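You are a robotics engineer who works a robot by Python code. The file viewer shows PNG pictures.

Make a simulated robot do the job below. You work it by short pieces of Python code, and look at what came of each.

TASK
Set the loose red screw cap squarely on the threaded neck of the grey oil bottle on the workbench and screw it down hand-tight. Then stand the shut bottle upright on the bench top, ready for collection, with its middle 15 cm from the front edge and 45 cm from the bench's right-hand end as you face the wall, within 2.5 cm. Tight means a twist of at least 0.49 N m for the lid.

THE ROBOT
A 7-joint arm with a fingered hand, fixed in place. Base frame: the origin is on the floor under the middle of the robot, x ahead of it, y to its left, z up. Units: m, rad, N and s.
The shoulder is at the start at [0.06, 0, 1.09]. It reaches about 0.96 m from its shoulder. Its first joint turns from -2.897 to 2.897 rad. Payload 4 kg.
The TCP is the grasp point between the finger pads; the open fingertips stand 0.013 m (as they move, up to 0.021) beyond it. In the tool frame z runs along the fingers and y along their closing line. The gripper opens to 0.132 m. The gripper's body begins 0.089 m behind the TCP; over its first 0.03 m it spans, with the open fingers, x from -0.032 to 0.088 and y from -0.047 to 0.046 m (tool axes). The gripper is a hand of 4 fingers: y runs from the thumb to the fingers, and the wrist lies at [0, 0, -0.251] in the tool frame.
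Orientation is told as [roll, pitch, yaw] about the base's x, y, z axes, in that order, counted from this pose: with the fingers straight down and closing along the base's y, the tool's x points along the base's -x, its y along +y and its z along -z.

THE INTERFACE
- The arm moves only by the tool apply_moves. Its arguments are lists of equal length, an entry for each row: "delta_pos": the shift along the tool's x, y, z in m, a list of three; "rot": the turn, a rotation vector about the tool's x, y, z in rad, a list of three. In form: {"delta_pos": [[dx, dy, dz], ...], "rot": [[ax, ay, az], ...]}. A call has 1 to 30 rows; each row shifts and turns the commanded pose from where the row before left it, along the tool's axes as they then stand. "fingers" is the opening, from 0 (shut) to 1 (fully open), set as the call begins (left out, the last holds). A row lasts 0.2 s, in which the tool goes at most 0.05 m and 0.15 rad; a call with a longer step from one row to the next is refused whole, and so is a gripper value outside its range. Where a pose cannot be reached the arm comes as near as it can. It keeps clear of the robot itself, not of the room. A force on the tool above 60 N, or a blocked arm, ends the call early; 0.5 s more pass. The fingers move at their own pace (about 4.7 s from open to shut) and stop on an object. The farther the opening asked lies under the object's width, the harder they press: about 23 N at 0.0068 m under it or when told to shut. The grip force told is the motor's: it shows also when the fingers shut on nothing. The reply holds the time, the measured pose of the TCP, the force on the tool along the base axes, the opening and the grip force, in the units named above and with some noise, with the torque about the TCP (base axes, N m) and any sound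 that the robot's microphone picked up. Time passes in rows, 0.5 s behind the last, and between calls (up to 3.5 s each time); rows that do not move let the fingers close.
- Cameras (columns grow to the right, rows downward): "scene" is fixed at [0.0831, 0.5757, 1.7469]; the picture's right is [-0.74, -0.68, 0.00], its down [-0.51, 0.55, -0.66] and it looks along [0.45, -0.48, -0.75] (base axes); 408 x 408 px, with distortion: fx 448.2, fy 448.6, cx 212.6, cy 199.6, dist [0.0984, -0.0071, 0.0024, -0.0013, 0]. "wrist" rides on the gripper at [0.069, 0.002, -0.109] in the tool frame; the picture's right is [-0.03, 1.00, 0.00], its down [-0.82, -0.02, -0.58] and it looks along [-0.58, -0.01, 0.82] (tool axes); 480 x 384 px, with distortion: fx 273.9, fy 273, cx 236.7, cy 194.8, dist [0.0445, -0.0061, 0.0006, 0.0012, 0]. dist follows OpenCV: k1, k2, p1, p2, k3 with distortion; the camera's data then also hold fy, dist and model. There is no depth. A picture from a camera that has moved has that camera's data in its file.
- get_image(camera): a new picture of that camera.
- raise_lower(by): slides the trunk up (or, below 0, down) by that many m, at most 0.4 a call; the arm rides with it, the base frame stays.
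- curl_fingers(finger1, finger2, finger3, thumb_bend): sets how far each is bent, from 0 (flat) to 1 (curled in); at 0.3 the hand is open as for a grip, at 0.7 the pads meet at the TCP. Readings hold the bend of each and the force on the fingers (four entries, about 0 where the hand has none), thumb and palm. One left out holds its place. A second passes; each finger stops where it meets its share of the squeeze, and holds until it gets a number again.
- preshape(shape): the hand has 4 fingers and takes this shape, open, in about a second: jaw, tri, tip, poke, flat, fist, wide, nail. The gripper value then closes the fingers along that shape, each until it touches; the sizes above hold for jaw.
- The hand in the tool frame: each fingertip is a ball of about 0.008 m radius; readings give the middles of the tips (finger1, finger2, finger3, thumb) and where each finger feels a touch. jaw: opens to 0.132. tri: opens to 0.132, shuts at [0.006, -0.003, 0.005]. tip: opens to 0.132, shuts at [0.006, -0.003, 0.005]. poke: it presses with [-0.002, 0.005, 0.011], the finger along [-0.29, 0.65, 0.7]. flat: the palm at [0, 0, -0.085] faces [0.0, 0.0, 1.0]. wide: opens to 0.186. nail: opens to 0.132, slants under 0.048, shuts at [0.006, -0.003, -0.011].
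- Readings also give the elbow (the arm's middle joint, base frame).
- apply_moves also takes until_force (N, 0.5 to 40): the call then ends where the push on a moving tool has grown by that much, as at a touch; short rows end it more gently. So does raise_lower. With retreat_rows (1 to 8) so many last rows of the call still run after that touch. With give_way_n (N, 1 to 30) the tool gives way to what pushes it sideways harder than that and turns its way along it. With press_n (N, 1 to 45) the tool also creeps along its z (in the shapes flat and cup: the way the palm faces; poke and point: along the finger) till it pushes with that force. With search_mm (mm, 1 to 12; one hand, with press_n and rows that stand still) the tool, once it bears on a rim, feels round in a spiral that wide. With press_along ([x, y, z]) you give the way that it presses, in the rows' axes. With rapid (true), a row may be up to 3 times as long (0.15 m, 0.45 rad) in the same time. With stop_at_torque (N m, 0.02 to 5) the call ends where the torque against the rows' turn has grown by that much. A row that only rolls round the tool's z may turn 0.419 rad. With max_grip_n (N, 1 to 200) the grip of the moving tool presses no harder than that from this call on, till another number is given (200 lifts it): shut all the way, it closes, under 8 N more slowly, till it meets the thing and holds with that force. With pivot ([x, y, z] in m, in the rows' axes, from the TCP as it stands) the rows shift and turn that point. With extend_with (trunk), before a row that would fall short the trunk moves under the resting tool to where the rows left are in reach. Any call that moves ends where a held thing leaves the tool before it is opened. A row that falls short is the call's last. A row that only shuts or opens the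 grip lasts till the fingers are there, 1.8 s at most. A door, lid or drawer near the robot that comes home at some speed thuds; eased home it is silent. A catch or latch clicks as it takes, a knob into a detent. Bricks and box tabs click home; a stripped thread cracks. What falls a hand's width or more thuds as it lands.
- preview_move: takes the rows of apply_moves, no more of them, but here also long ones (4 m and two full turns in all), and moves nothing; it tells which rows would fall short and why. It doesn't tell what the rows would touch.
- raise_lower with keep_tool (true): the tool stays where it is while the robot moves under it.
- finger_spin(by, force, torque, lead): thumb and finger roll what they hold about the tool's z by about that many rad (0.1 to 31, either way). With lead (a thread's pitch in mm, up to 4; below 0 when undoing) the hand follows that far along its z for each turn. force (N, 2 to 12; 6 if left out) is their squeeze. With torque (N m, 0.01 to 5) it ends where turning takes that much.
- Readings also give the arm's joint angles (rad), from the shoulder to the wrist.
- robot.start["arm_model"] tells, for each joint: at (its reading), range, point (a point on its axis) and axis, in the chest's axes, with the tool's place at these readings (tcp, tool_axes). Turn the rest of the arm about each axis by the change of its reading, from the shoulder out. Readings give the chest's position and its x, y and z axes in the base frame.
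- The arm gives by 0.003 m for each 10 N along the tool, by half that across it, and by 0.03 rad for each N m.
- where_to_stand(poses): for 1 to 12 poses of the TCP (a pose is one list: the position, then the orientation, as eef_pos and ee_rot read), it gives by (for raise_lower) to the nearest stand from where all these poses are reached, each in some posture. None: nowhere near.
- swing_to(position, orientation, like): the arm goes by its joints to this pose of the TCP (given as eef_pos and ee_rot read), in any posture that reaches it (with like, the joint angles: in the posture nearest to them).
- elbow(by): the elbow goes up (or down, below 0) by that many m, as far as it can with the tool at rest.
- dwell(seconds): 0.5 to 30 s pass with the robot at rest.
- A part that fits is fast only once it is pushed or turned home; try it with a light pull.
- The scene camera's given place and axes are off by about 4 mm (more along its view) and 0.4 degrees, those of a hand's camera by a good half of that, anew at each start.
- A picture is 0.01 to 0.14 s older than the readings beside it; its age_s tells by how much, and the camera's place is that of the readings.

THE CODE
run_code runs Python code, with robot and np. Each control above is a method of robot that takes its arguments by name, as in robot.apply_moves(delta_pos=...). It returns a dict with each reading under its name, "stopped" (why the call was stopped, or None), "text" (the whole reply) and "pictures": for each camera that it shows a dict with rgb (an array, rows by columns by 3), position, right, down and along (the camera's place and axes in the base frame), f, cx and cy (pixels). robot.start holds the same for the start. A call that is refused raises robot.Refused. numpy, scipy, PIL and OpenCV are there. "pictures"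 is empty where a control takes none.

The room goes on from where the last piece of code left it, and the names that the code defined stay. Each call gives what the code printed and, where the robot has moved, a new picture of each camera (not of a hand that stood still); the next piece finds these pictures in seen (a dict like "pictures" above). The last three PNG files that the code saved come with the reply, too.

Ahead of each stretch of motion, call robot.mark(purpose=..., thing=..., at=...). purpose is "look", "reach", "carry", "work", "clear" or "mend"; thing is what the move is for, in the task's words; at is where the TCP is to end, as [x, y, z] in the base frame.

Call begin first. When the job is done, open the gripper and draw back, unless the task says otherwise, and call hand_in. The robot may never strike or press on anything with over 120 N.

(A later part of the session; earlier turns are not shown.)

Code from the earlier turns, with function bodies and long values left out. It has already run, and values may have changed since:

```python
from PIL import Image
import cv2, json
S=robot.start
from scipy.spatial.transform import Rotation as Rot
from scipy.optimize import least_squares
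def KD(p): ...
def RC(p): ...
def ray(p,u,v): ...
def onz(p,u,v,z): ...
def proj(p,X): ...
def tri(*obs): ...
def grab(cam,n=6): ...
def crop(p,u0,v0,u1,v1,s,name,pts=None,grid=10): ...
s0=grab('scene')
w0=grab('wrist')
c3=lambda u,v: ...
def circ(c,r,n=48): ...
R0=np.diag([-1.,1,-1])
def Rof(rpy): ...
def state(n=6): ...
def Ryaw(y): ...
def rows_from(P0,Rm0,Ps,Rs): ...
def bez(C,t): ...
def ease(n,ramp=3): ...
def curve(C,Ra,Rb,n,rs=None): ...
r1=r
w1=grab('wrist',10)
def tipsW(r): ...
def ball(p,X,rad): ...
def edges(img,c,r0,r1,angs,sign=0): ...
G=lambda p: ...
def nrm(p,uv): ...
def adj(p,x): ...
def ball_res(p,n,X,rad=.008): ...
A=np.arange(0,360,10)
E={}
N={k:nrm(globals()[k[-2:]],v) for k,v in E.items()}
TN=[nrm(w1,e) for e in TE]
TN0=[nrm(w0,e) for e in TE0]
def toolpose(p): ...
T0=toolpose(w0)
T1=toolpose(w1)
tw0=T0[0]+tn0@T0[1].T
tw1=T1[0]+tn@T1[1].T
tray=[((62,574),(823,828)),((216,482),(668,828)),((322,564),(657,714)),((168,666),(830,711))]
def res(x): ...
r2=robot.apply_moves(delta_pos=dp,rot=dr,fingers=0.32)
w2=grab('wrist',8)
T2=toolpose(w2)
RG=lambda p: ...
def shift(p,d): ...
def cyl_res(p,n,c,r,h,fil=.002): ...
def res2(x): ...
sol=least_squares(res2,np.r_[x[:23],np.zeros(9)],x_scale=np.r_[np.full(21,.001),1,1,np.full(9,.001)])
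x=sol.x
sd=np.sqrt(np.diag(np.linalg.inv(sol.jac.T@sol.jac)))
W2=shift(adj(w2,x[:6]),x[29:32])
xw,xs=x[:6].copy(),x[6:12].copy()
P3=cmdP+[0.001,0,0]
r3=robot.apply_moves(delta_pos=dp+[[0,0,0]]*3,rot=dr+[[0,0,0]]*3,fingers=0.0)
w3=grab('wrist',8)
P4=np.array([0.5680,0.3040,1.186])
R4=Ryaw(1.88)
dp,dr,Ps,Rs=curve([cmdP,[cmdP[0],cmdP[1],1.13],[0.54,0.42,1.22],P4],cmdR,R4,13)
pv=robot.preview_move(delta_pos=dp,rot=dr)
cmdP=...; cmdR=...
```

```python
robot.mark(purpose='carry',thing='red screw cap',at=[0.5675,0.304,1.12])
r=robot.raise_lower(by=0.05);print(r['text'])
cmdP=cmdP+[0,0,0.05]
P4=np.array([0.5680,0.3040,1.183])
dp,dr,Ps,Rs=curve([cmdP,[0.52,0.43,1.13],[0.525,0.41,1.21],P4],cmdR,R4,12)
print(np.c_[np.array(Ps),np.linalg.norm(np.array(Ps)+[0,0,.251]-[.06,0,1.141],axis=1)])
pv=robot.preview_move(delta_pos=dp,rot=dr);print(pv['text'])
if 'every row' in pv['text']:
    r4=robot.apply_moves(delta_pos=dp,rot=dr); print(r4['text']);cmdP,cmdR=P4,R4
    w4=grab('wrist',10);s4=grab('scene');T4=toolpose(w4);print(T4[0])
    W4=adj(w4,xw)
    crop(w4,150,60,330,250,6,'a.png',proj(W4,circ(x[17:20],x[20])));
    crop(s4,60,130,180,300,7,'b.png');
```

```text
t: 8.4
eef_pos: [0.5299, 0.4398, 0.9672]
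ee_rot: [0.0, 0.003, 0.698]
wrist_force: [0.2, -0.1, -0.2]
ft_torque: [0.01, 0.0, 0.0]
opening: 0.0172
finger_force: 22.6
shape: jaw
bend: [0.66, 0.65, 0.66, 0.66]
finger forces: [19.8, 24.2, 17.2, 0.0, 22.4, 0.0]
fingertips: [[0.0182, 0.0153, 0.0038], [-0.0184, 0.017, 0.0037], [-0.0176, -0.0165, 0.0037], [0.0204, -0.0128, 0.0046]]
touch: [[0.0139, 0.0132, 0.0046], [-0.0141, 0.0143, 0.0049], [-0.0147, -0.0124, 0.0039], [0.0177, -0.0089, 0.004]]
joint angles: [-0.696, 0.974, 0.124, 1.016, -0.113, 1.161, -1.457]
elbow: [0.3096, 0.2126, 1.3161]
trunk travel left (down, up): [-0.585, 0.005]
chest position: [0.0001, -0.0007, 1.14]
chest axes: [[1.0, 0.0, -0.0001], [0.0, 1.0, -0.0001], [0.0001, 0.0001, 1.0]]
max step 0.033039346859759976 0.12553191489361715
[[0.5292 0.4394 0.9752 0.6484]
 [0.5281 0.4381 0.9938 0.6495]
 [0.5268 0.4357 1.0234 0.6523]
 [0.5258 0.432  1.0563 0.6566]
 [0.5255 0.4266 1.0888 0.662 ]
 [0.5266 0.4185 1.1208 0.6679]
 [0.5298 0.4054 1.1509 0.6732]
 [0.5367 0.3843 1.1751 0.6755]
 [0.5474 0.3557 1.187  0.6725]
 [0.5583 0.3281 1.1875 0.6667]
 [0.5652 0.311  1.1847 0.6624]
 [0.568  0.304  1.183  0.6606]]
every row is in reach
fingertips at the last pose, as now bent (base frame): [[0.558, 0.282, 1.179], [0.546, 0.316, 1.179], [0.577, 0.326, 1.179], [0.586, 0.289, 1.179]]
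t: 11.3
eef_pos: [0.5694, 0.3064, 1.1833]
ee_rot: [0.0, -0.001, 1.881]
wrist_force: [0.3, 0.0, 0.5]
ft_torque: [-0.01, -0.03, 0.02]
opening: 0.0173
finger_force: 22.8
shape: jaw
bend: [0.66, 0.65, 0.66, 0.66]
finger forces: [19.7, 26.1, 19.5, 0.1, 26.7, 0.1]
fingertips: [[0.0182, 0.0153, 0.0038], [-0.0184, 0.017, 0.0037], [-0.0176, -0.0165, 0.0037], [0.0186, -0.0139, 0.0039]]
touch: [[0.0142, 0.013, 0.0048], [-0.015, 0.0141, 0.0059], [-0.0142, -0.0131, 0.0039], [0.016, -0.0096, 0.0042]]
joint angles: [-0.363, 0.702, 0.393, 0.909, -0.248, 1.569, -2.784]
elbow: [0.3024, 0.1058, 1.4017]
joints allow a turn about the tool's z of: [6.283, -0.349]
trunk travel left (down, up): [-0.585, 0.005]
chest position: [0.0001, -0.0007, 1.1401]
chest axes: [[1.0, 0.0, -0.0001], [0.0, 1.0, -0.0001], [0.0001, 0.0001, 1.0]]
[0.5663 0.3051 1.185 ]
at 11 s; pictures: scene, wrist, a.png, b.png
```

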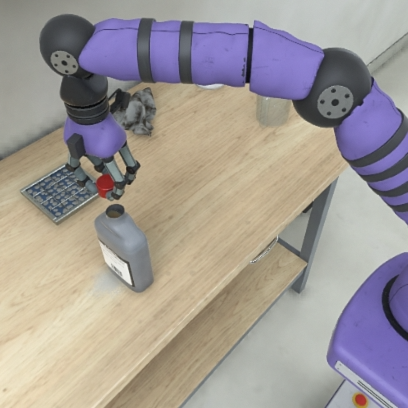

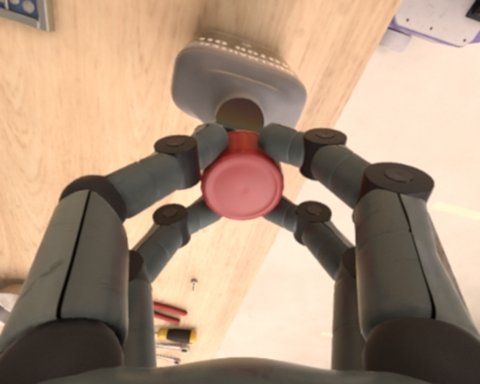

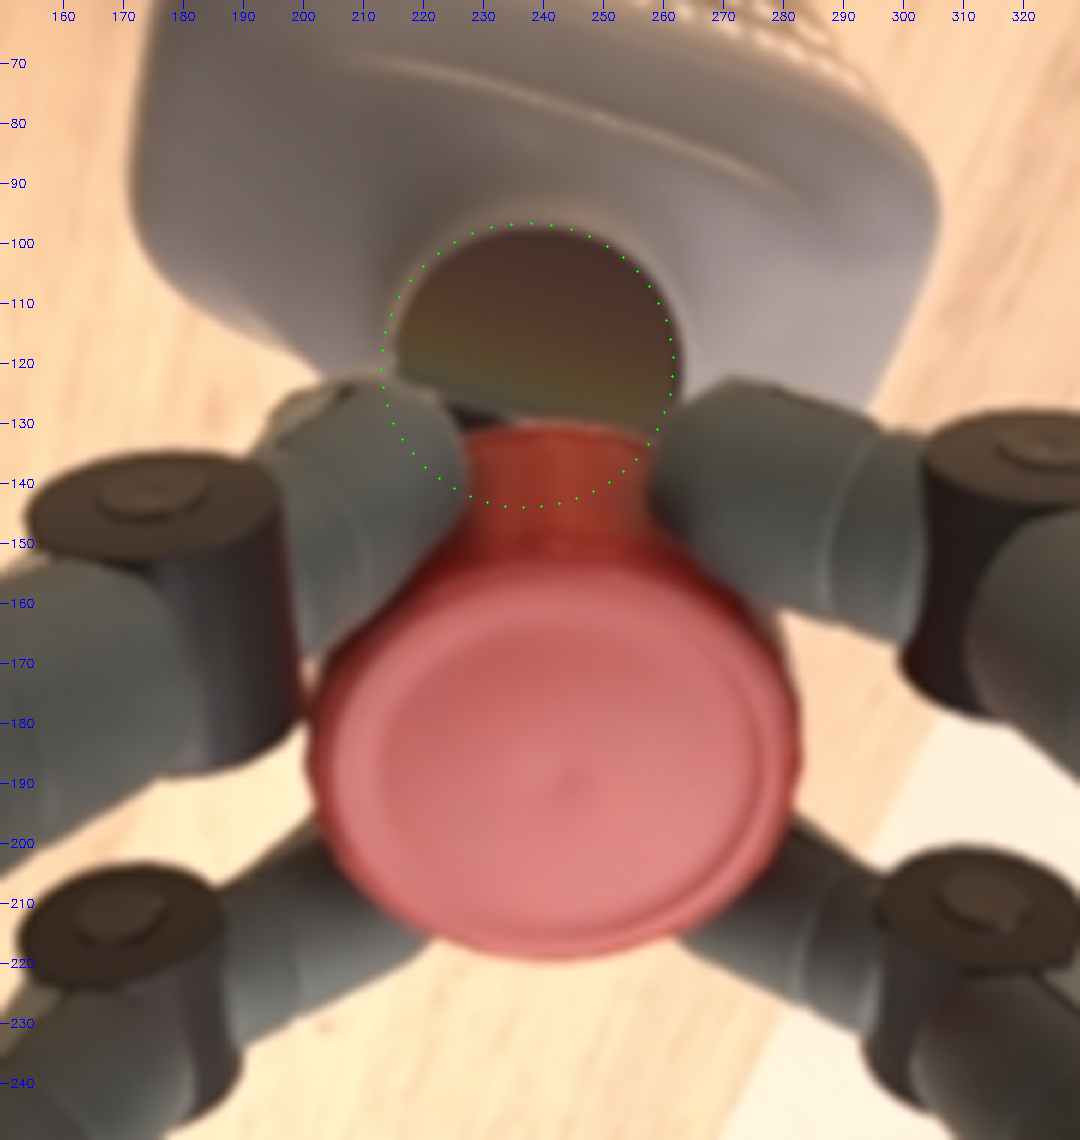

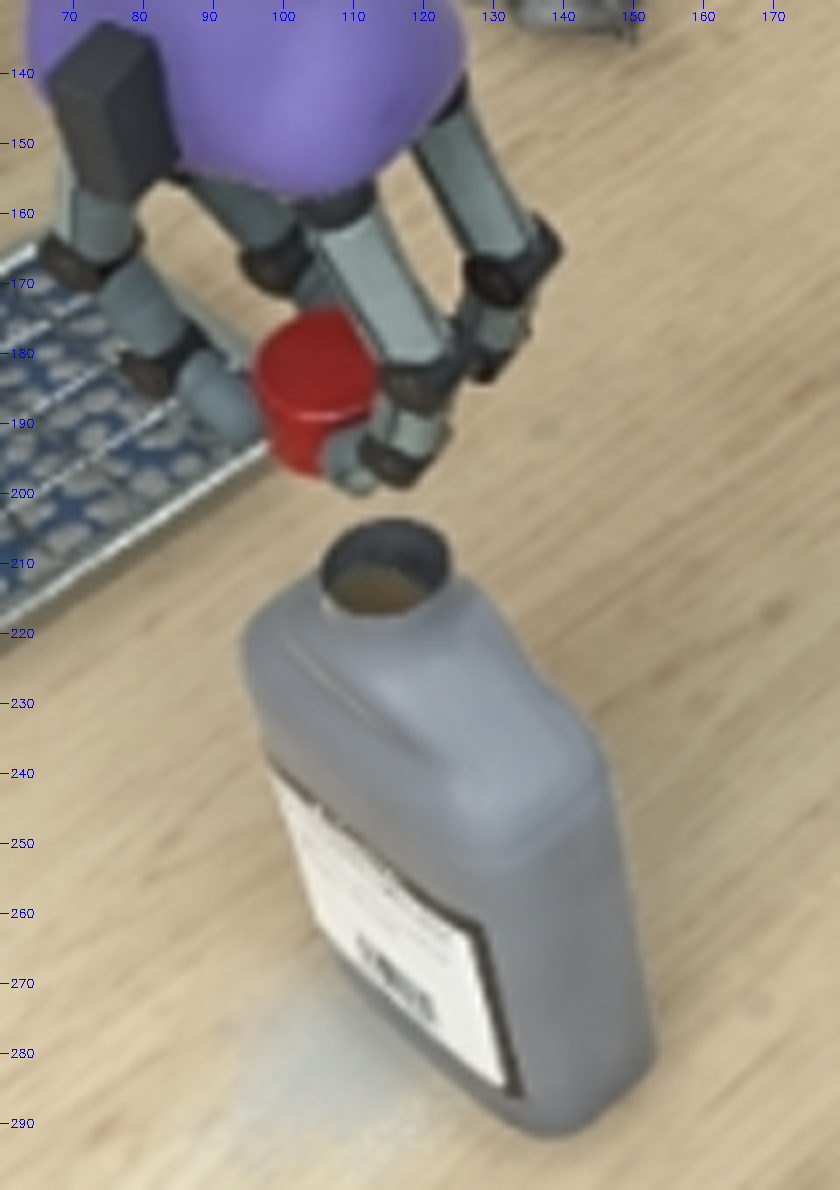

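```python
AM=S['arm_model']
def fk(r):
    q=np.array(r['joint angles'])-AM['at'];P=np.array(AM['tcp']);Rm=np.array(AM['tool_axes']).T
    for i in range(6,-1,-1):
        a=np.array(AM['axis'][i]);Ri=Rot.from_rotvec(a/np.linalg.norm(a)*q[i]).as_matrix();p=np.array(AM['point'][i]);P=p+Ri@(P-p);Rm=Ri@Rm
    C=np.array(r['chest axes']).T;return np.array(r['chest position'])+C@P,C@Rm
for q,T in((S,T0),(r1,T1),(r2,T2),(r3,toolpose(w3)),(r4,T4)): print(q['eef_pos'],fk(q)[0],T[0],q['ee_rot'],Rot.from_matrix(T[1]@R0.T).as_euler('xyz'))
E['neck_w4']=edges(G(w4),(239.3,120.5),19,29,np.arange(-175,0,7),1);N['neck_w4']=nrm(w4,E['neck_w4'])
E['cap_w4']=np.vstack([edges(RG(w4),(242,177),35,50,np.r_[np.arange(-15,22,8),np.arange(70,115,8),np.arange(160,176,8),np.arange(256,286,6)],1)]);N['cap_w4']=nrm(w4,E['cap_w4'])
E['cap_s4']=edges(RG(s4),(105,185),6,15,np.r_[np.arange(95,131,10),np.arange(180,286,10)],1);N['cap_s4']=nrm(s4,E['cap_s4'])
a=crop(w4,180,80,300,230,7,None,np.vstack([E['neck_w4'],E['cap_w4']]));Image.fromarray(a).save('a.png')
crop(s4,80,160,140,230,12,'b.png',E['cap_s4'])
def res4(x):
    d0,d1,d2,d4=x[23:26],x[26:29],x[29:32],x[32:35];ch=x[35:38]
    W0,W1,W2,W4,S0=adj(w0,x[:6]),adj(w1,x[:6]),adj(w2,x[:6]),adj(w4,x[:6]),adj(s0,x[6:12]);cap=x[12:15];rc,hc=x[15:17];nk=x[17:20];rn=x[20];bw,bs=x[21:23]
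    W0=adj(W0,np.r_[0,0,0,x[38:41]])
    o=[x[:3]/.002,x[3:6]/.003,x[6:9]/[.003,.003,.005],x[9:12]/.005,x[21:23]/.3,x[38:41]/.001]
    o+=[(d+T[0]-(np.array(q['eef_pos'])+T[0]+fk(q)[0])/3)/.0006 for d,q,T in((d0,S,T0),(d1,r1,T1),(d2,r2,T2),(d4,r4,T4))]
    o+=[(cyl_res(shift(W0,d0),N['cap_w0'],cap,rc,hc)-bw)/1,(cyl_res(shift(W1,d1),N['cap_w1'],cap,rc,hc)-bw)/1.2,(cyl_res(shift(W2,d2),N['cap_w2'],cap,rc,hc)-bw)/1.2,(cyl_res(S0,N['cap_s0'],cap,rc,hc)-bs)/1]
    o+=[(cyl_res(shift(W0,d0),N['neck_w0'],nk,rn,0)-bw)/1.2,(cyl_res(S0,N['neck_s0'],nk,rn,0)-bs)/1.2,(cyl_res(shift(W4,d4),N['neck_w4'],nk,rn,0)-bw)/1.]
    c4=T4[0]+d4+T4[1]@ch
    o+=[(cyl_res(shift(W4,d4),N['cap_w4'],c4,rc,hc)-bw)/1.,(cyl_res(S0,N['cap_s4'],c4,rc,hc)-bs)/.8,[(-ch[2]-(cap[2]-T2[0][2]-d2[2]))/.0005]]
    o+=[(ball_res(W1,n,X)-bw)/2.5 for n,X in zip(TN,tw1)]+[(ball_res(adj(w0,x[:6]),n,X)-bw)/2.5 for n,X in zip(TN0,tw0)]
    o+=[(proj(S0,tw0[[2,3]]+d0)-[[245.7,138.4],[265.7,150.2]]).ravel()/.6,(proj(S0,tw1[[3,0,1]]+d1)-[[92.3,293],[83.5,329.2],[63.7,328.8]]).ravel()/.7]
    for a_,b_ in tray: o.append([tri((S0,*c3(*a_)),(W0,*c3(*b_)))[1][0]/.002])
    return np.concatenate(o)
sol=least_squares(res4,np.r_[x[:32],0,0,0,0,0,-.006,0,0,0],x_scale=np.r_[np.full(21,.001),1,1,np.full(18,.001)],loss='soft_l1');x=sol.x;sd=np.sqrt(np.diag(np.linalg.inv(sol.jac.T@sol.jac)))
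for n,s in(('wrist',slice(0,6)),('scene',slice(6,12)),('cap',slice(12,17)),('neck',slice(17,21)),('bias',slice(21,23)),('d',slice(23,35)),('ch',slice(35,38))):print(n,x[s],sd[s])
tcp4=T4[0]+x[32:35];c4=tcp4+T4[1]@x[35:38]
print(sol.cost,'tcp',tcp4,'cap',c4,'neck-cap',x[17:20]-c4)
```

```text
[0.3636, 0.2459, 1.3148] [0.3627 0.2452 1.3155] [0.3636 0.2445 1.3145] [0.0, -0.001, -0.001] [ 0.0006 -0.0003 -0.0002]
[0.535, 0.4432, 0.974] [0.535  0.4436 0.975 ] [0.5347 0.443  0.9745] [-0.001, 0.003, 0.7] [-0.0016  0.0023  0.6992]
[0.5276, 0.4399, 0.916] [0.5277 0.4404 0.9176] [0.5278 0.4414 0.9175] [-0.001, 0.003, 0.7] [-0.0006  0.0023  0.6983]
[0.5281, 0.4401, 0.916] [0.5291 0.4393 0.9172] [0.5282 0.4387 0.9168] [0.0, 0.003, 0.698] [-0.0015  0.0047  0.7003]
[0.5694, 0.3064, 1.1833] [0.5674 0.3051 1.1846] [0.5663 0.3051 1.185 ] [0.0, -0.001, 1.881] [ 0.0019 -0.0024  1.8825]
wrist [-0.0012  0.0005 -0.      0.0012  0.0004 -0.001 ] [0.0003 0.0004 0.0006 0.002  0.0019 0.0022]
scene [ 0.0013  0.0006  0.0008 -0.0005  0.0066 -0.0009] [0.0028 0.0021 0.0023 0.0026 0.0037 0.0025]
cap [0.5289 0.4401 0.9235 0.0188 0.0234] [0.0006 0.0005 0.0011 0.0002 0.0007]
neck [0.5676 0.3041 1.1111 0.0168] [0.0006 0.0005 0.0009 0.0003]
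bias [-0.142   0.0174] [0.1751 0.1515]
d [-0.0003  0.0008  0.0004  0.0005  0.0003  0.     -0.0002 -0.0008 -0.0005
  0.0013  0.0003 -0.0006] [0.0005 0.0005 0.0006 0.0005 0.0004 0.0005 0.0005 0.0004 0.0005 0.0006
 0.0005 0.0006]
ch [-0.0005  0.0009 -0.0072] [0.0005 0.0003 0.0008]
36.4916000109077 tcp [0.5676 0.3054 1.1843] cap [0.5665 0.3056 1.1915] neck-cap [ 0.001  -0.0014 -0.0805]
at 11 s; pictures: a.png, b.png
```

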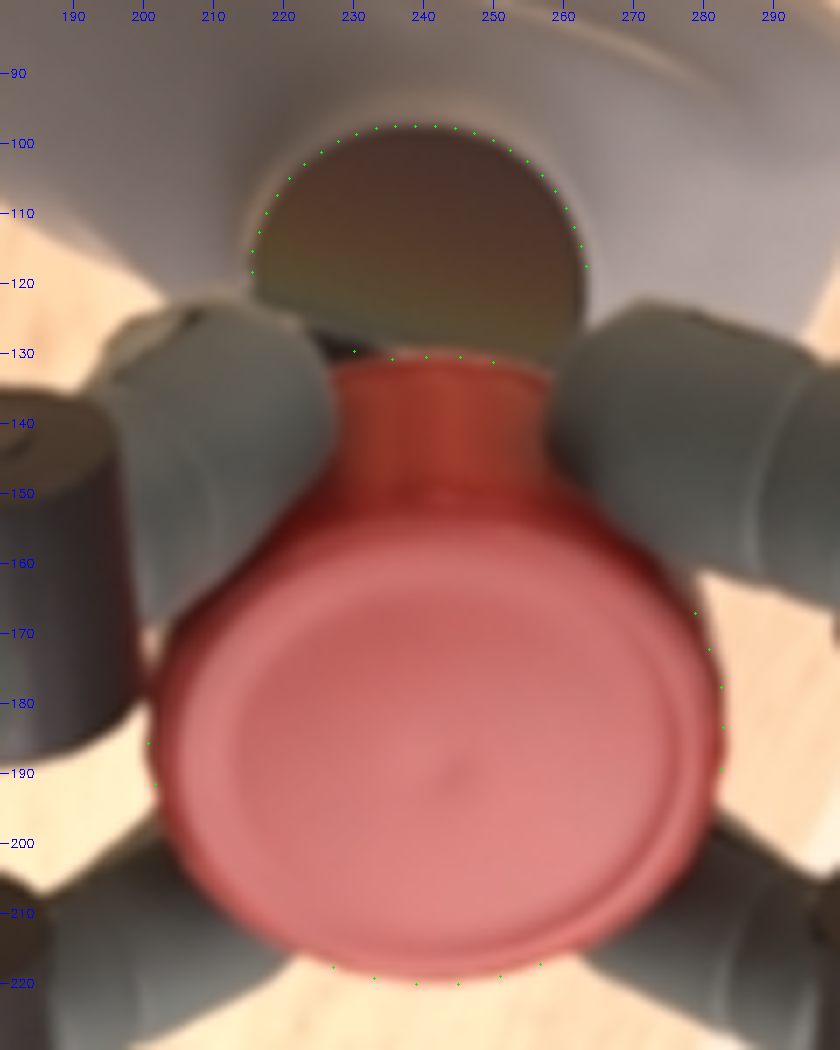

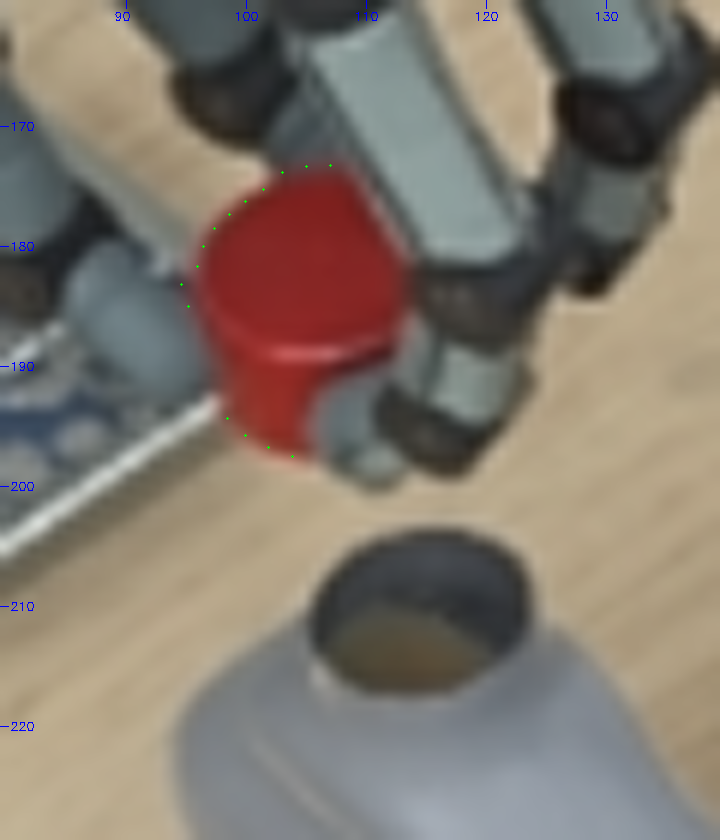

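```python
xw,xs=x[:6].copy(),x[6:12].copy();neck=x[17:20].copy();ch=x[35:38].copy()
P5=cmdP+[0.001,-0.0013,-0.049]
dp,dr,_,_=curve([cmdP,P5],cmdR,cmdR,4)
r=robot.apply_moves(delta_pos=dp,rot=dr);cmdP=P5
print(r['eef_pos'],fk(r)[0],r['wrist_force'])
r5=robot.apply_moves(delta_pos=[[0,0,.003]]*2+[[0,0,.002]]*12,rot=[[0,0,0]]*14,until_force=4);print(r5['text'],fk(r5)[0])
w5=grab('wrist',8);s5=grab('scene')
crop(w5,150,60,330,250,6,'a.png');crop(s5,60,150,180,300,7,'b.png');
```

```text
max step 0.017363885458881907 0.0
[0.5682, 0.3026, 1.1345] [0.5679 0.3027 1.1346] [0.6, 0.3, -1.0]
t: 14.6
eef_pos: [0.5678, 0.303, 1.1222]
ee_rot: [0.0, -0.001, 1.879]
wrist_force: [0.1, 0.8, 0.6]
ft_torque: [-0.02, -0.04, -0.02]
opening: 0.0178
finger_force: 19.4
shape: jaw
bend: [0.66, 0.65, 0.66, 0.66]
finger forces: [17.7, 23.3, 19.4, 0.0, 23.7, 0.0]
fingertips: [[0.0182, 0.0153, 0.0038], [-0.0184, 0.017, 0.0037], [-0.0176, -0.0165, 0.0037], [0.0186, -0.0139, 0.0039]]
touch: [[0.014, 0.0128, 0.0052], [-0.0149, 0.0132, 0.0047], [-0.0149, -0.0127, 0.0038], [0.016, -0.0099, 0.0047]]
joint angles: [-0.333, 0.703, 0.393, 1.094, -0.255, 1.388, -2.765]
elbow: [0.309, 0.0986, 1.3994]
joints allow a turn about the tool's z of: [6.283, -0.349]
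trunk travel left (down, up): [-0.585, 0.005]
chest position: [0.0, -0.0007, 1.14]
chest axes: [[1.0, 0.0, -0.0001], [0.0, 1.0, -0.0001], [0.0001, 0.0001, 1.0]]
stopped in row 7: the force on the tool changed by as much as was asked; the commanded pose now lies on the row's line, as far along as the tool got [0.5689 0.3024 1.1245]
at 15 s; pictures: scene, wrist, a.png, b.png
```

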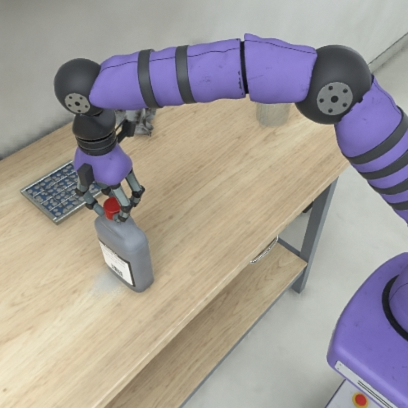

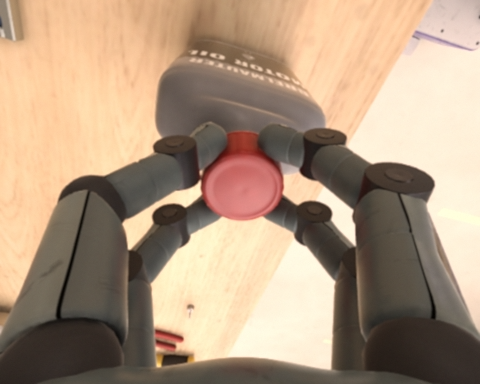

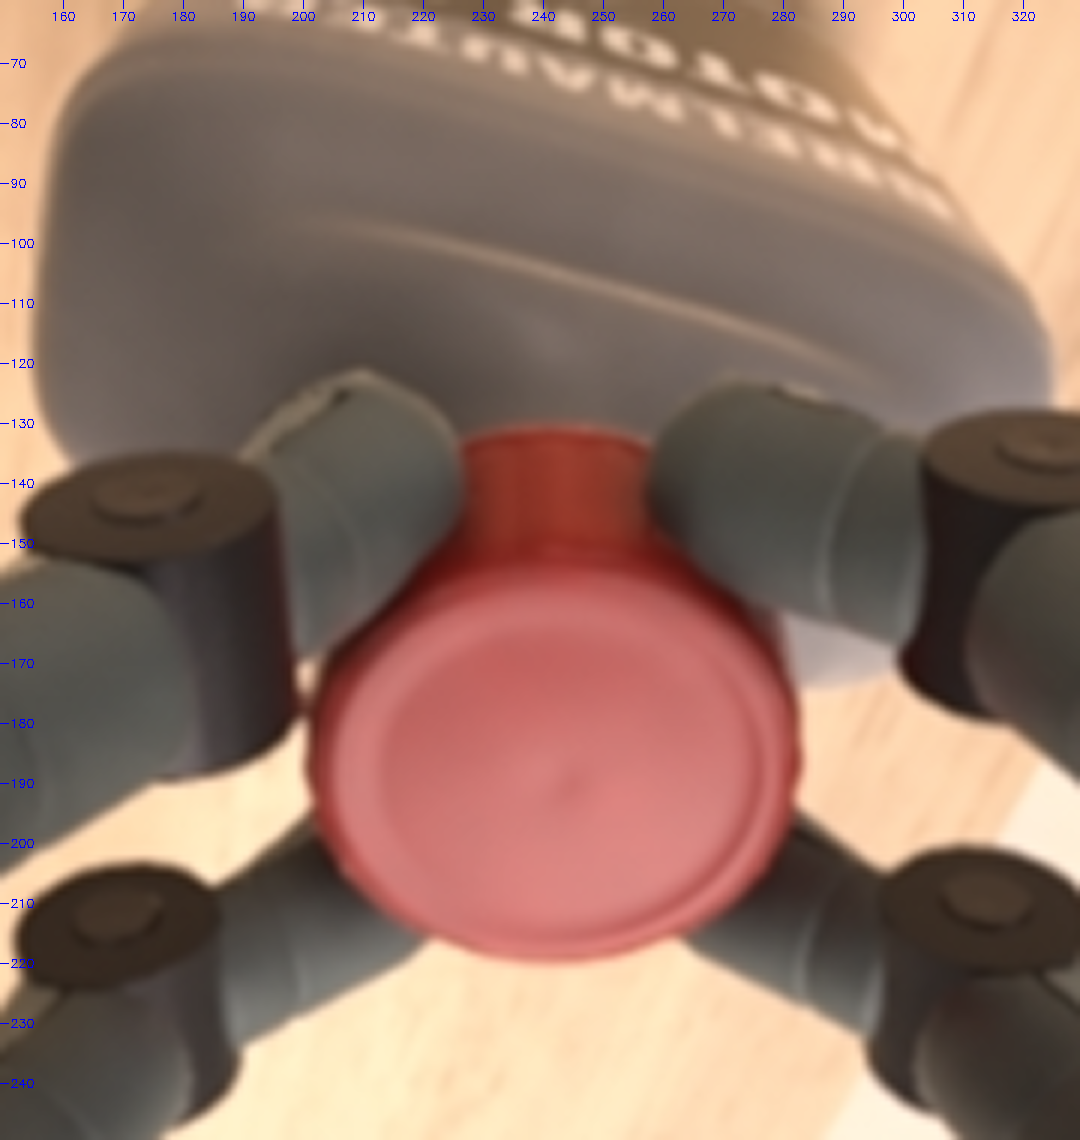

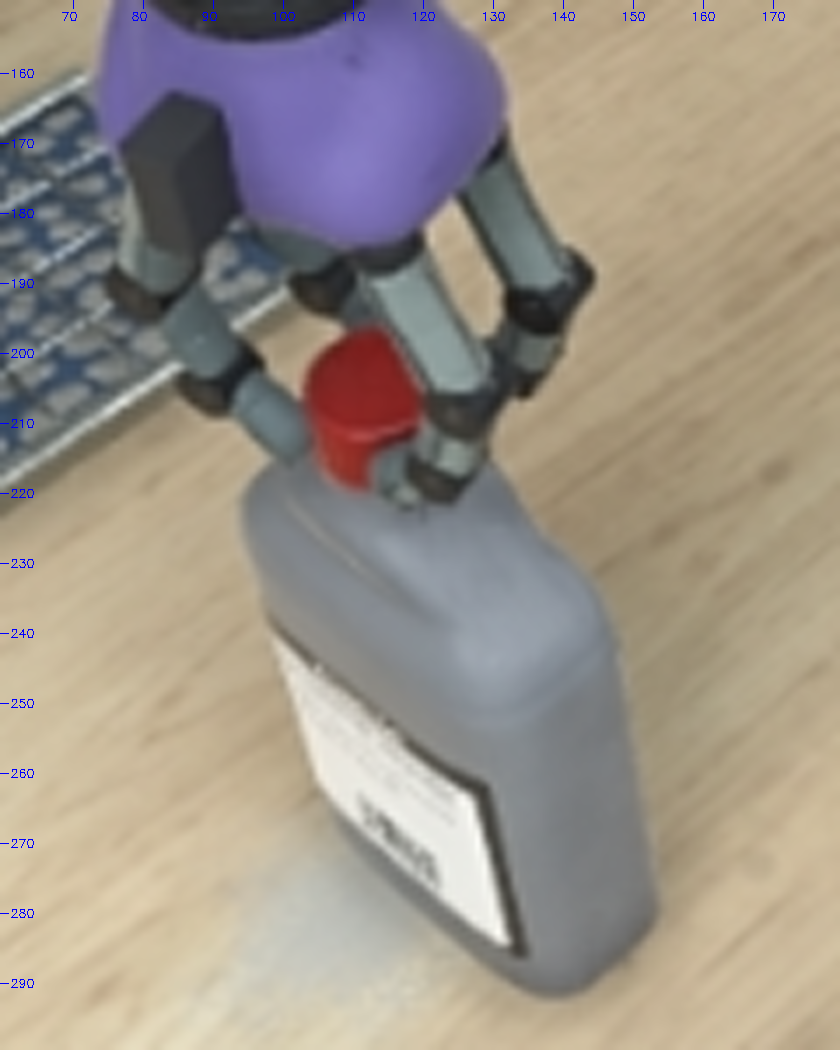

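```python
def flow(pa,pb,box):
    u0,v0,u1,v1=box;a=cv2.cvtColor(pa['rgb'][v0:v1,u0:u1],cv2.COLOR_RGB2GRAY).astype(np.float32);b=cv2.cvtColor(pb['rgb'][v0:v1,u0:u1],cv2.COLOR_RGB2GRAY).astype(np.float32)
    try: cc,M=cv2.findTransformECC(a,b,np.eye(2,3,dtype=np.float32),cv2.MOTION_TRANSLATION,(3,100,1e-5),None,1);return round(cc,3),M[:,2]
    except Exception as e: return None
for box in[(90,226,112,250),(135,228,155,250),(120,270,160,298)]: print(flow(s4,s5,box))
T5=toolpose(w5);print(T5[0])
S5=adj(s5,xs)
crop(s5,85,180,145,240,16,'a.png',np.vstack([proj(S5,circ([neck[0],neck[1],1.1232+.0072-.002],.0188)),proj(S5,circ([neck[0],neck[1],1.1232+.0072-.0234],.0188))]));
```

```text
(0.968, array([0.1652, 0.0883], dtype=float32))
None
(0.994, array([ 0.5687, -0.0402], dtype=float32))
[0.5663 0.3026 1.1225]
at 15 s; pictures: a.png
```

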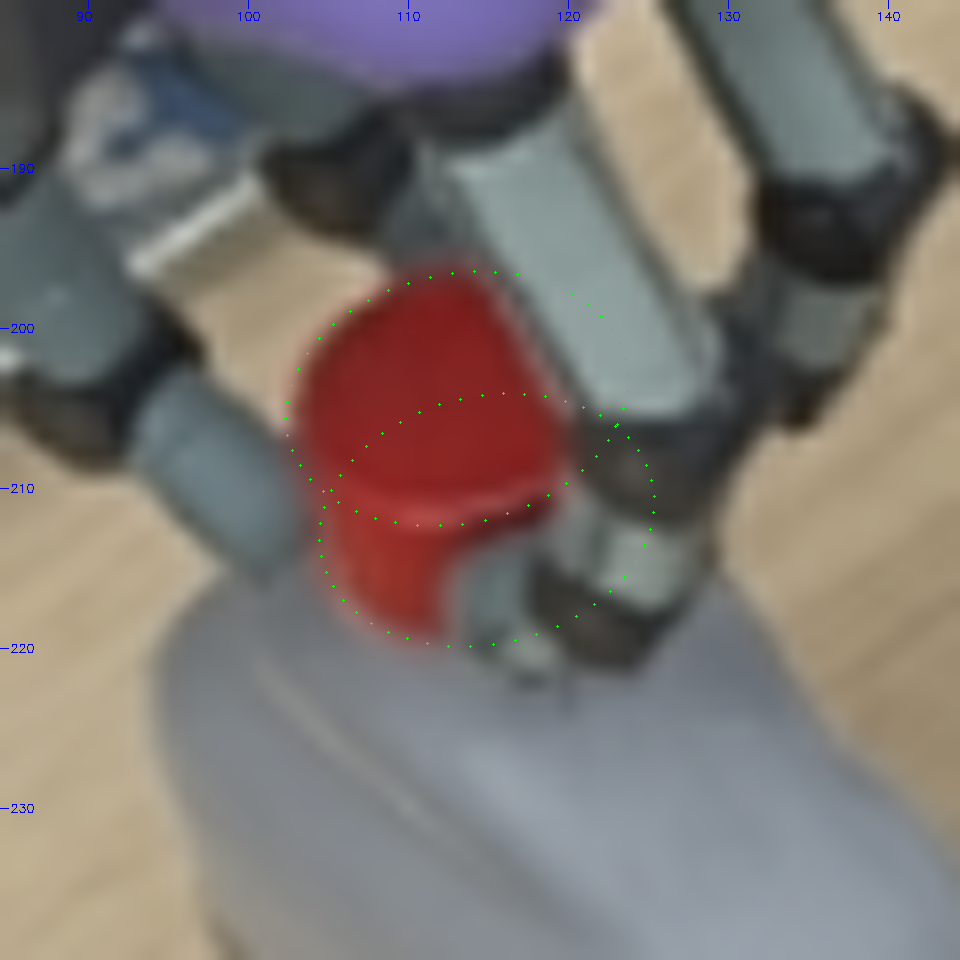

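```python
robot.mark(purpose='work',thing='red screw cap',at=[0.5675,0.303,1.119])
piv=[-0.0004,0.0008,0]
rows=[0.08,0.18]+[0.3]*8
def turn(rows,**k):
    try: return robot.apply_moves(delta_pos=[[0,0,0]]*len(rows),rot=[[0,0,a] for a in rows],pivot=piv,**k)
    except robot.Refused as e:
        print('refused',e); return robot.apply_moves(delta_pos=[[0,0,0]]*len(rows),rot=[[0,0,a] for a in rows],**k)
r6=turn(rows,press_n=10,stop_at_torque=0.25);print(r6['text'],fk(r6)[0])
w6=grab('wrist',6);s6=grab('scene');print(toolpose(w6)[0])
for box in[(90,226,112,250),(120,270,160,298)]: print(flow(s5,s6,box))
crop(w6,150,60,330,250,5,'a.png');crop(s6,60,150,180,300,6,'b.png');
```

```text
t: 17.1
eef_pos: [0.5664, 0.3037, 1.1204]
ee_rot: [0.0, 0.001, -0.777]
wrist_force: [-1.6, 0.6, 8.2]
ft_torque: [0.11, 0.01, 0.01]
opening: 0.0184
finger_force: 22.9
shape: jaw
bend: [0.66, 0.65, 0.66, 0.66]
finger forces: [23.3, 26.4, 25.4, 0.0, 28.6, 0.1]
fingertips: [[0.0182, 0.0153, 0.0038], [-0.0184, 0.017, 0.0037], [-0.0176, -0.0165, 0.0037], [0.0182, -0.0132, 0.0035]]
touch: [[0.014, 0.0127, 0.0062], [-0.015, 0.0135, 0.0051], [-0.0141, -0.0131, 0.004], [0.0152, -0.0103, 0.0039]]
joint angles: [-0.6, 0.677, -0.119, 1.11, 0.079, 1.36, -0.302]
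elbow: [0.2771, 0.1452, 1.4053]
joints allow a turn about the tool's z of: [3.665, -2.967]
trunk travel left (down, up): [-0.585, 0.005]
chest position: [-0.0016, -0.0001, 1.1406]
chest axes: [[1.0, 0.0, 0.0004], [0.0, 1.0, 0.0], [-0.0004, 0.0, 1.0]] [0.5657 0.3022 1.1215]
[0.5671 0.3035 1.1215]
(0.985, array([ 0.0749, -0.0754], dtype=float32))
(0.95, array([-0.3592, -0.1685], dtype=float32))
at 17 s; pictures: scene, wrist, a.png, b.png
```

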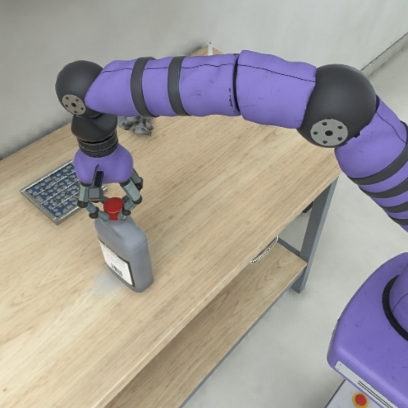

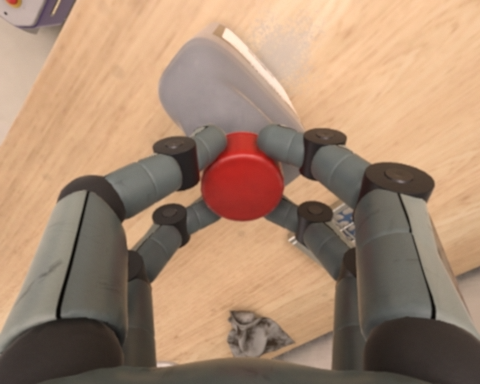

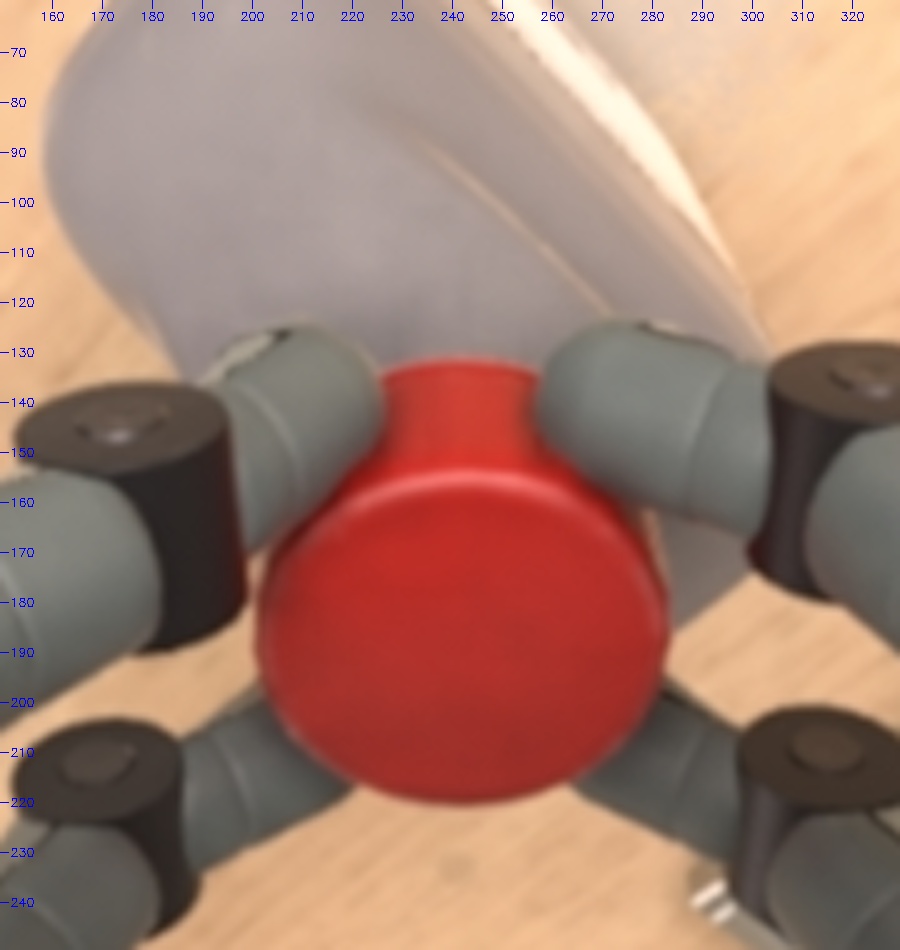

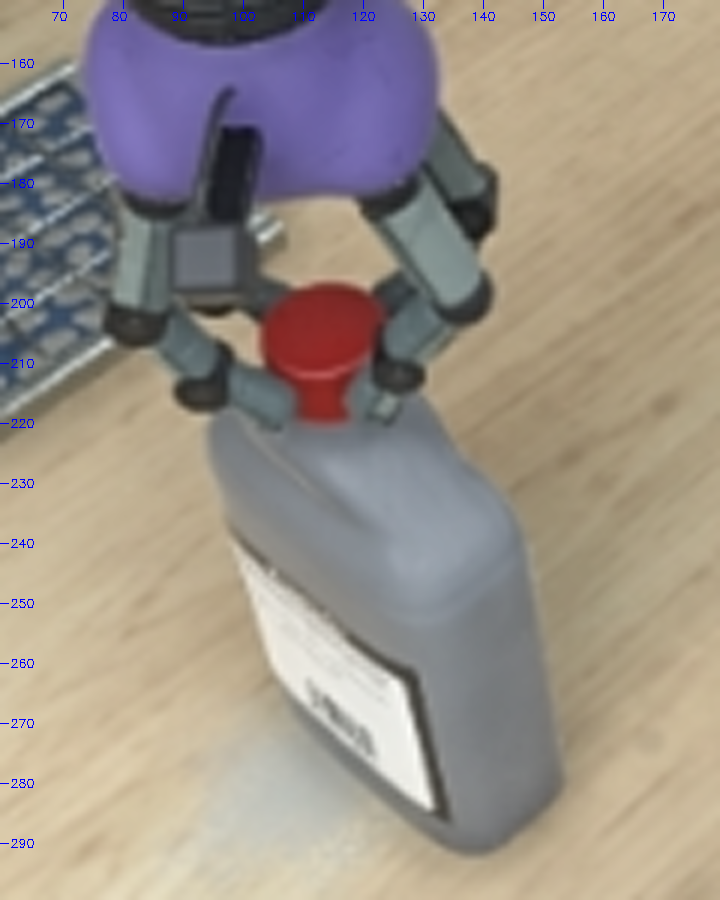

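```python
rows=[0.1]+[0.2]*16+[0.1]
r7=turn(rows,press_n=20,stop_at_torque=0.25);print(r7['text'],fk(r7)[0])
w7=grab('wrist',6);s7=grab('scene');print(toolpose(w7)[0])
for box in[(90,226,112,250),(120,270,160,298)]: print(flow(s6,s7,box))
crop(w7,150,60,330,250,5,'a.png');crop(s7,60,150,180,300,6,'b.png');
```

```text
t: 20.1
eef_pos: [0.5701, 0.3025, 1.1198]
ee_rot: [0.007, 0.009, -2.892]
wrist_force: [-1.3, -0.9, 2.4]
ft_torque: [-0.05, 0.08, 0.01]
opening: 0.0185
finger_force: 23.0
shape: jaw
bend: [0.66, 0.65, 0.66, 0.66]
finger forces: [23.2, 27.2, 23.2, 0.0, 23.0, 0.0]
fingertips: [[0.0182, 0.0153, 0.0038], [-0.0184, 0.017, 0.0037], [-0.0176, -0.0165, 0.0037], [0.0215, -0.0124, 0.0031]]
touch: [[0.0141, 0.0131, 0.0062], [-0.0149, 0.0142, 0.0055], [-0.0147, -0.0129, 0.0054], [0.0167, -0.0102, 0.0032]]
joint angles: [-0.813, 0.724, -0.529, 1.108, 0.34, 1.386, 1.658]
elbow: [0.2588, 0.1819, 1.3947]
joints allow a turn about the tool's z of: [1.571, -5.061]
trunk travel left (down, up): [-0.585, 0.005]
chest position: [-0.0015, -0.0002, 1.1402]
chest axes: [[1.0, 0.0, 0.0003], [0.0, 1.0, 0.0002], [-0.0003, -0.0002, 1.0]]
stopped in row 12: the torque grew by the amount asked; the commanded pose is now the measured one [0.5679 0.3026 1.121 ]
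[0.5676 0.3016 1.1192]
(0.87, array([10.1762,  4.5922], dtype=float32))
(0.539, array([-8.2578,  4.0799], dtype=float32))
at 20 s; pictures: scene, wrist, a.png, b.png
```

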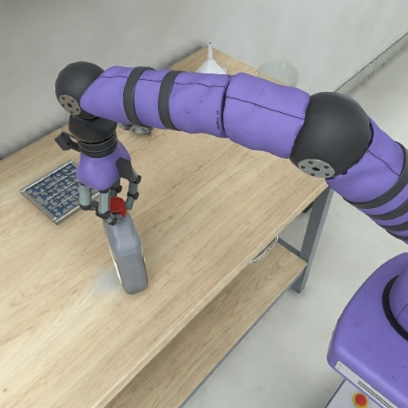

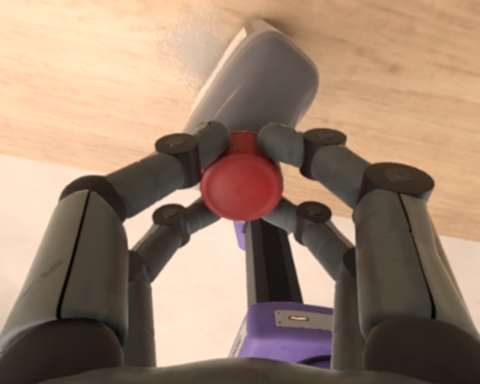

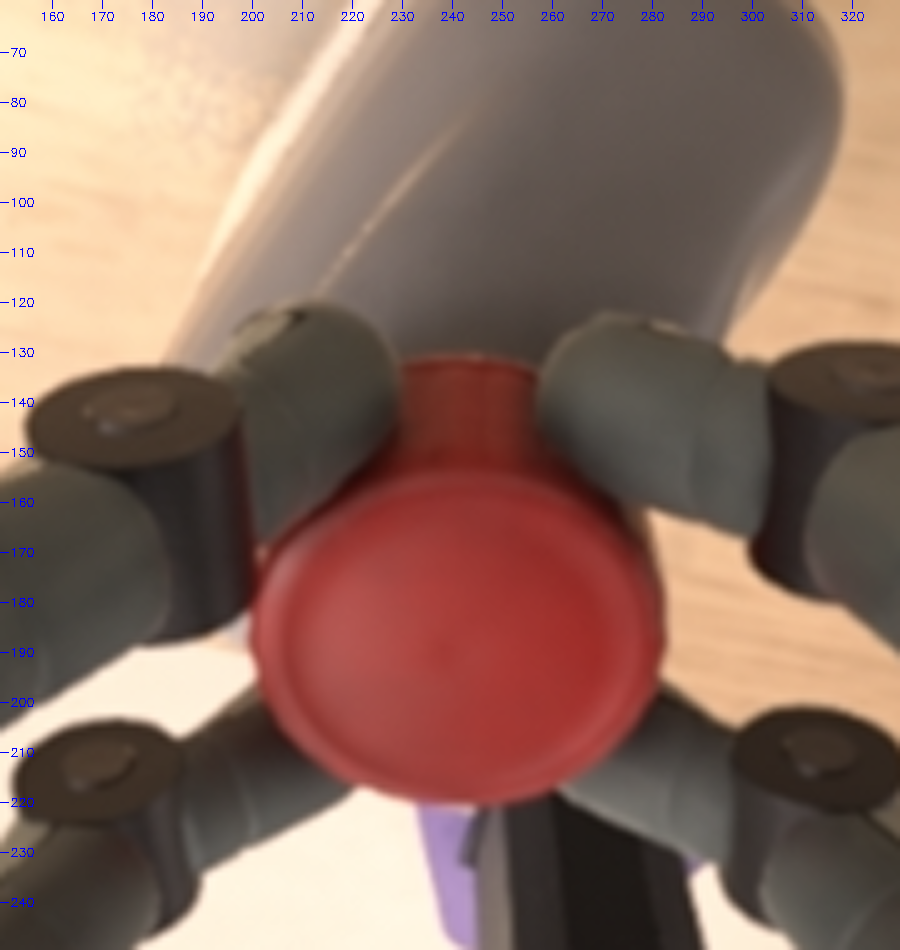

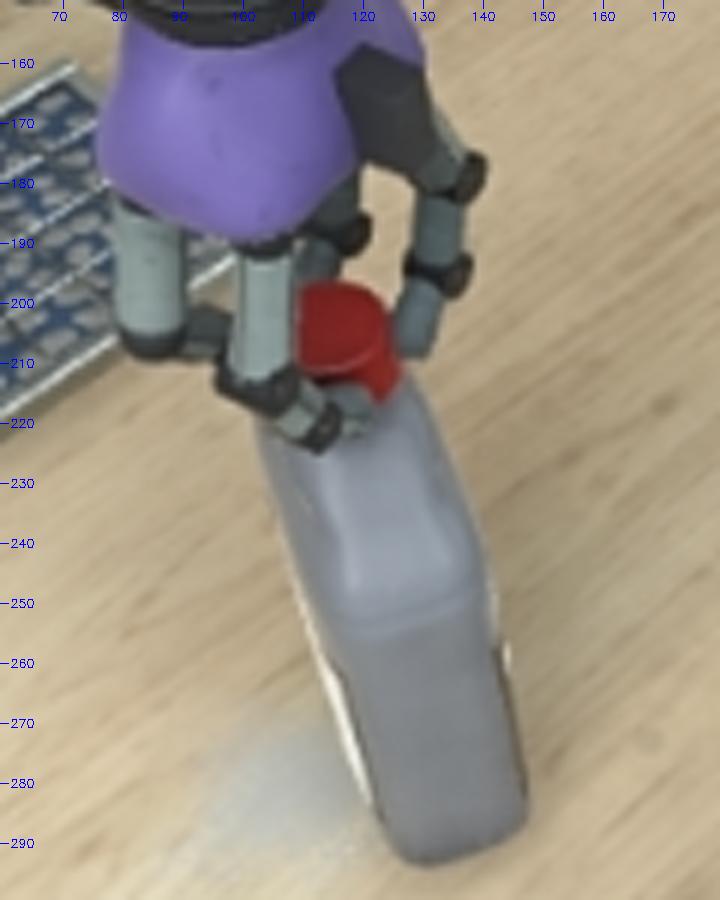

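```python
rows=[0]*6+[0.03]*10
r8=turn(rows,press_n=40,stop_at_torque=0.6);print(r8['text'],fk(r8)[0])
w8=grab('wrist',6);s8=grab('scene');print(toolpose(w8)[0])
for box in[(115,270,155,298)]: print(flow(s7,s8,box))
crop(w8,150,60,330,250,5,'a.png');crop(s8,60,150,180,300,6,'b.png');
```

```text
t: 25.2
eef_pos: [0.5705, 0.3012, 1.1171]
ee_rot: [-0.005, 0.017, 3.108]
wrist_force: [-0.4, -2.0, 41.4]
ft_torque: [-0.26, 0.15, 0.56]
opening: 0.02
finger_force: 22.9
shape: jaw
bend: [0.68, 0.66, 0.65, 0.66]
finger forces: [41.1, 29.7, 39.5, 0.0, 18.9, 0.1]
fingertips: [[0.0184, 0.0144, 0.002], [-0.0186, 0.0167, 0.0034], [-0.0182, -0.0169, 0.0023], [0.02, -0.0113, 0.0027]]
touch: [[0.0139, 0.0118, 0.0076], [-0.0148, 0.0147, 0.0055], [-0.0152, -0.0131, 0.0056], [0.0159, -0.0088, 0.0031]]
joint angles: [-0.838, 0.735, -0.581, 1.122, 0.382, 1.37, 1.916]
elbow: [0.2558, 0.1891, 1.3923]
joints allow a turn about the tool's z of: [1.222, -5.411]
trunk travel left (down, up): [-0.585, 0.005]
chest position: [-0.0034, -0.0013, 1.1406]
chest axes: [[1.0, 0.0, 0.0021], [0.0, 1.0, 0.0012], [-0.0021, -0.0012, 1.0]] [0.5684 0.3019 1.118 ]
[0.5689 0.3014 1.1176]
(0.954, array([-1.7523,  0.6974], dtype=float32))
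at 25 s; pictures: scene, wrist, a.png, b.png
```

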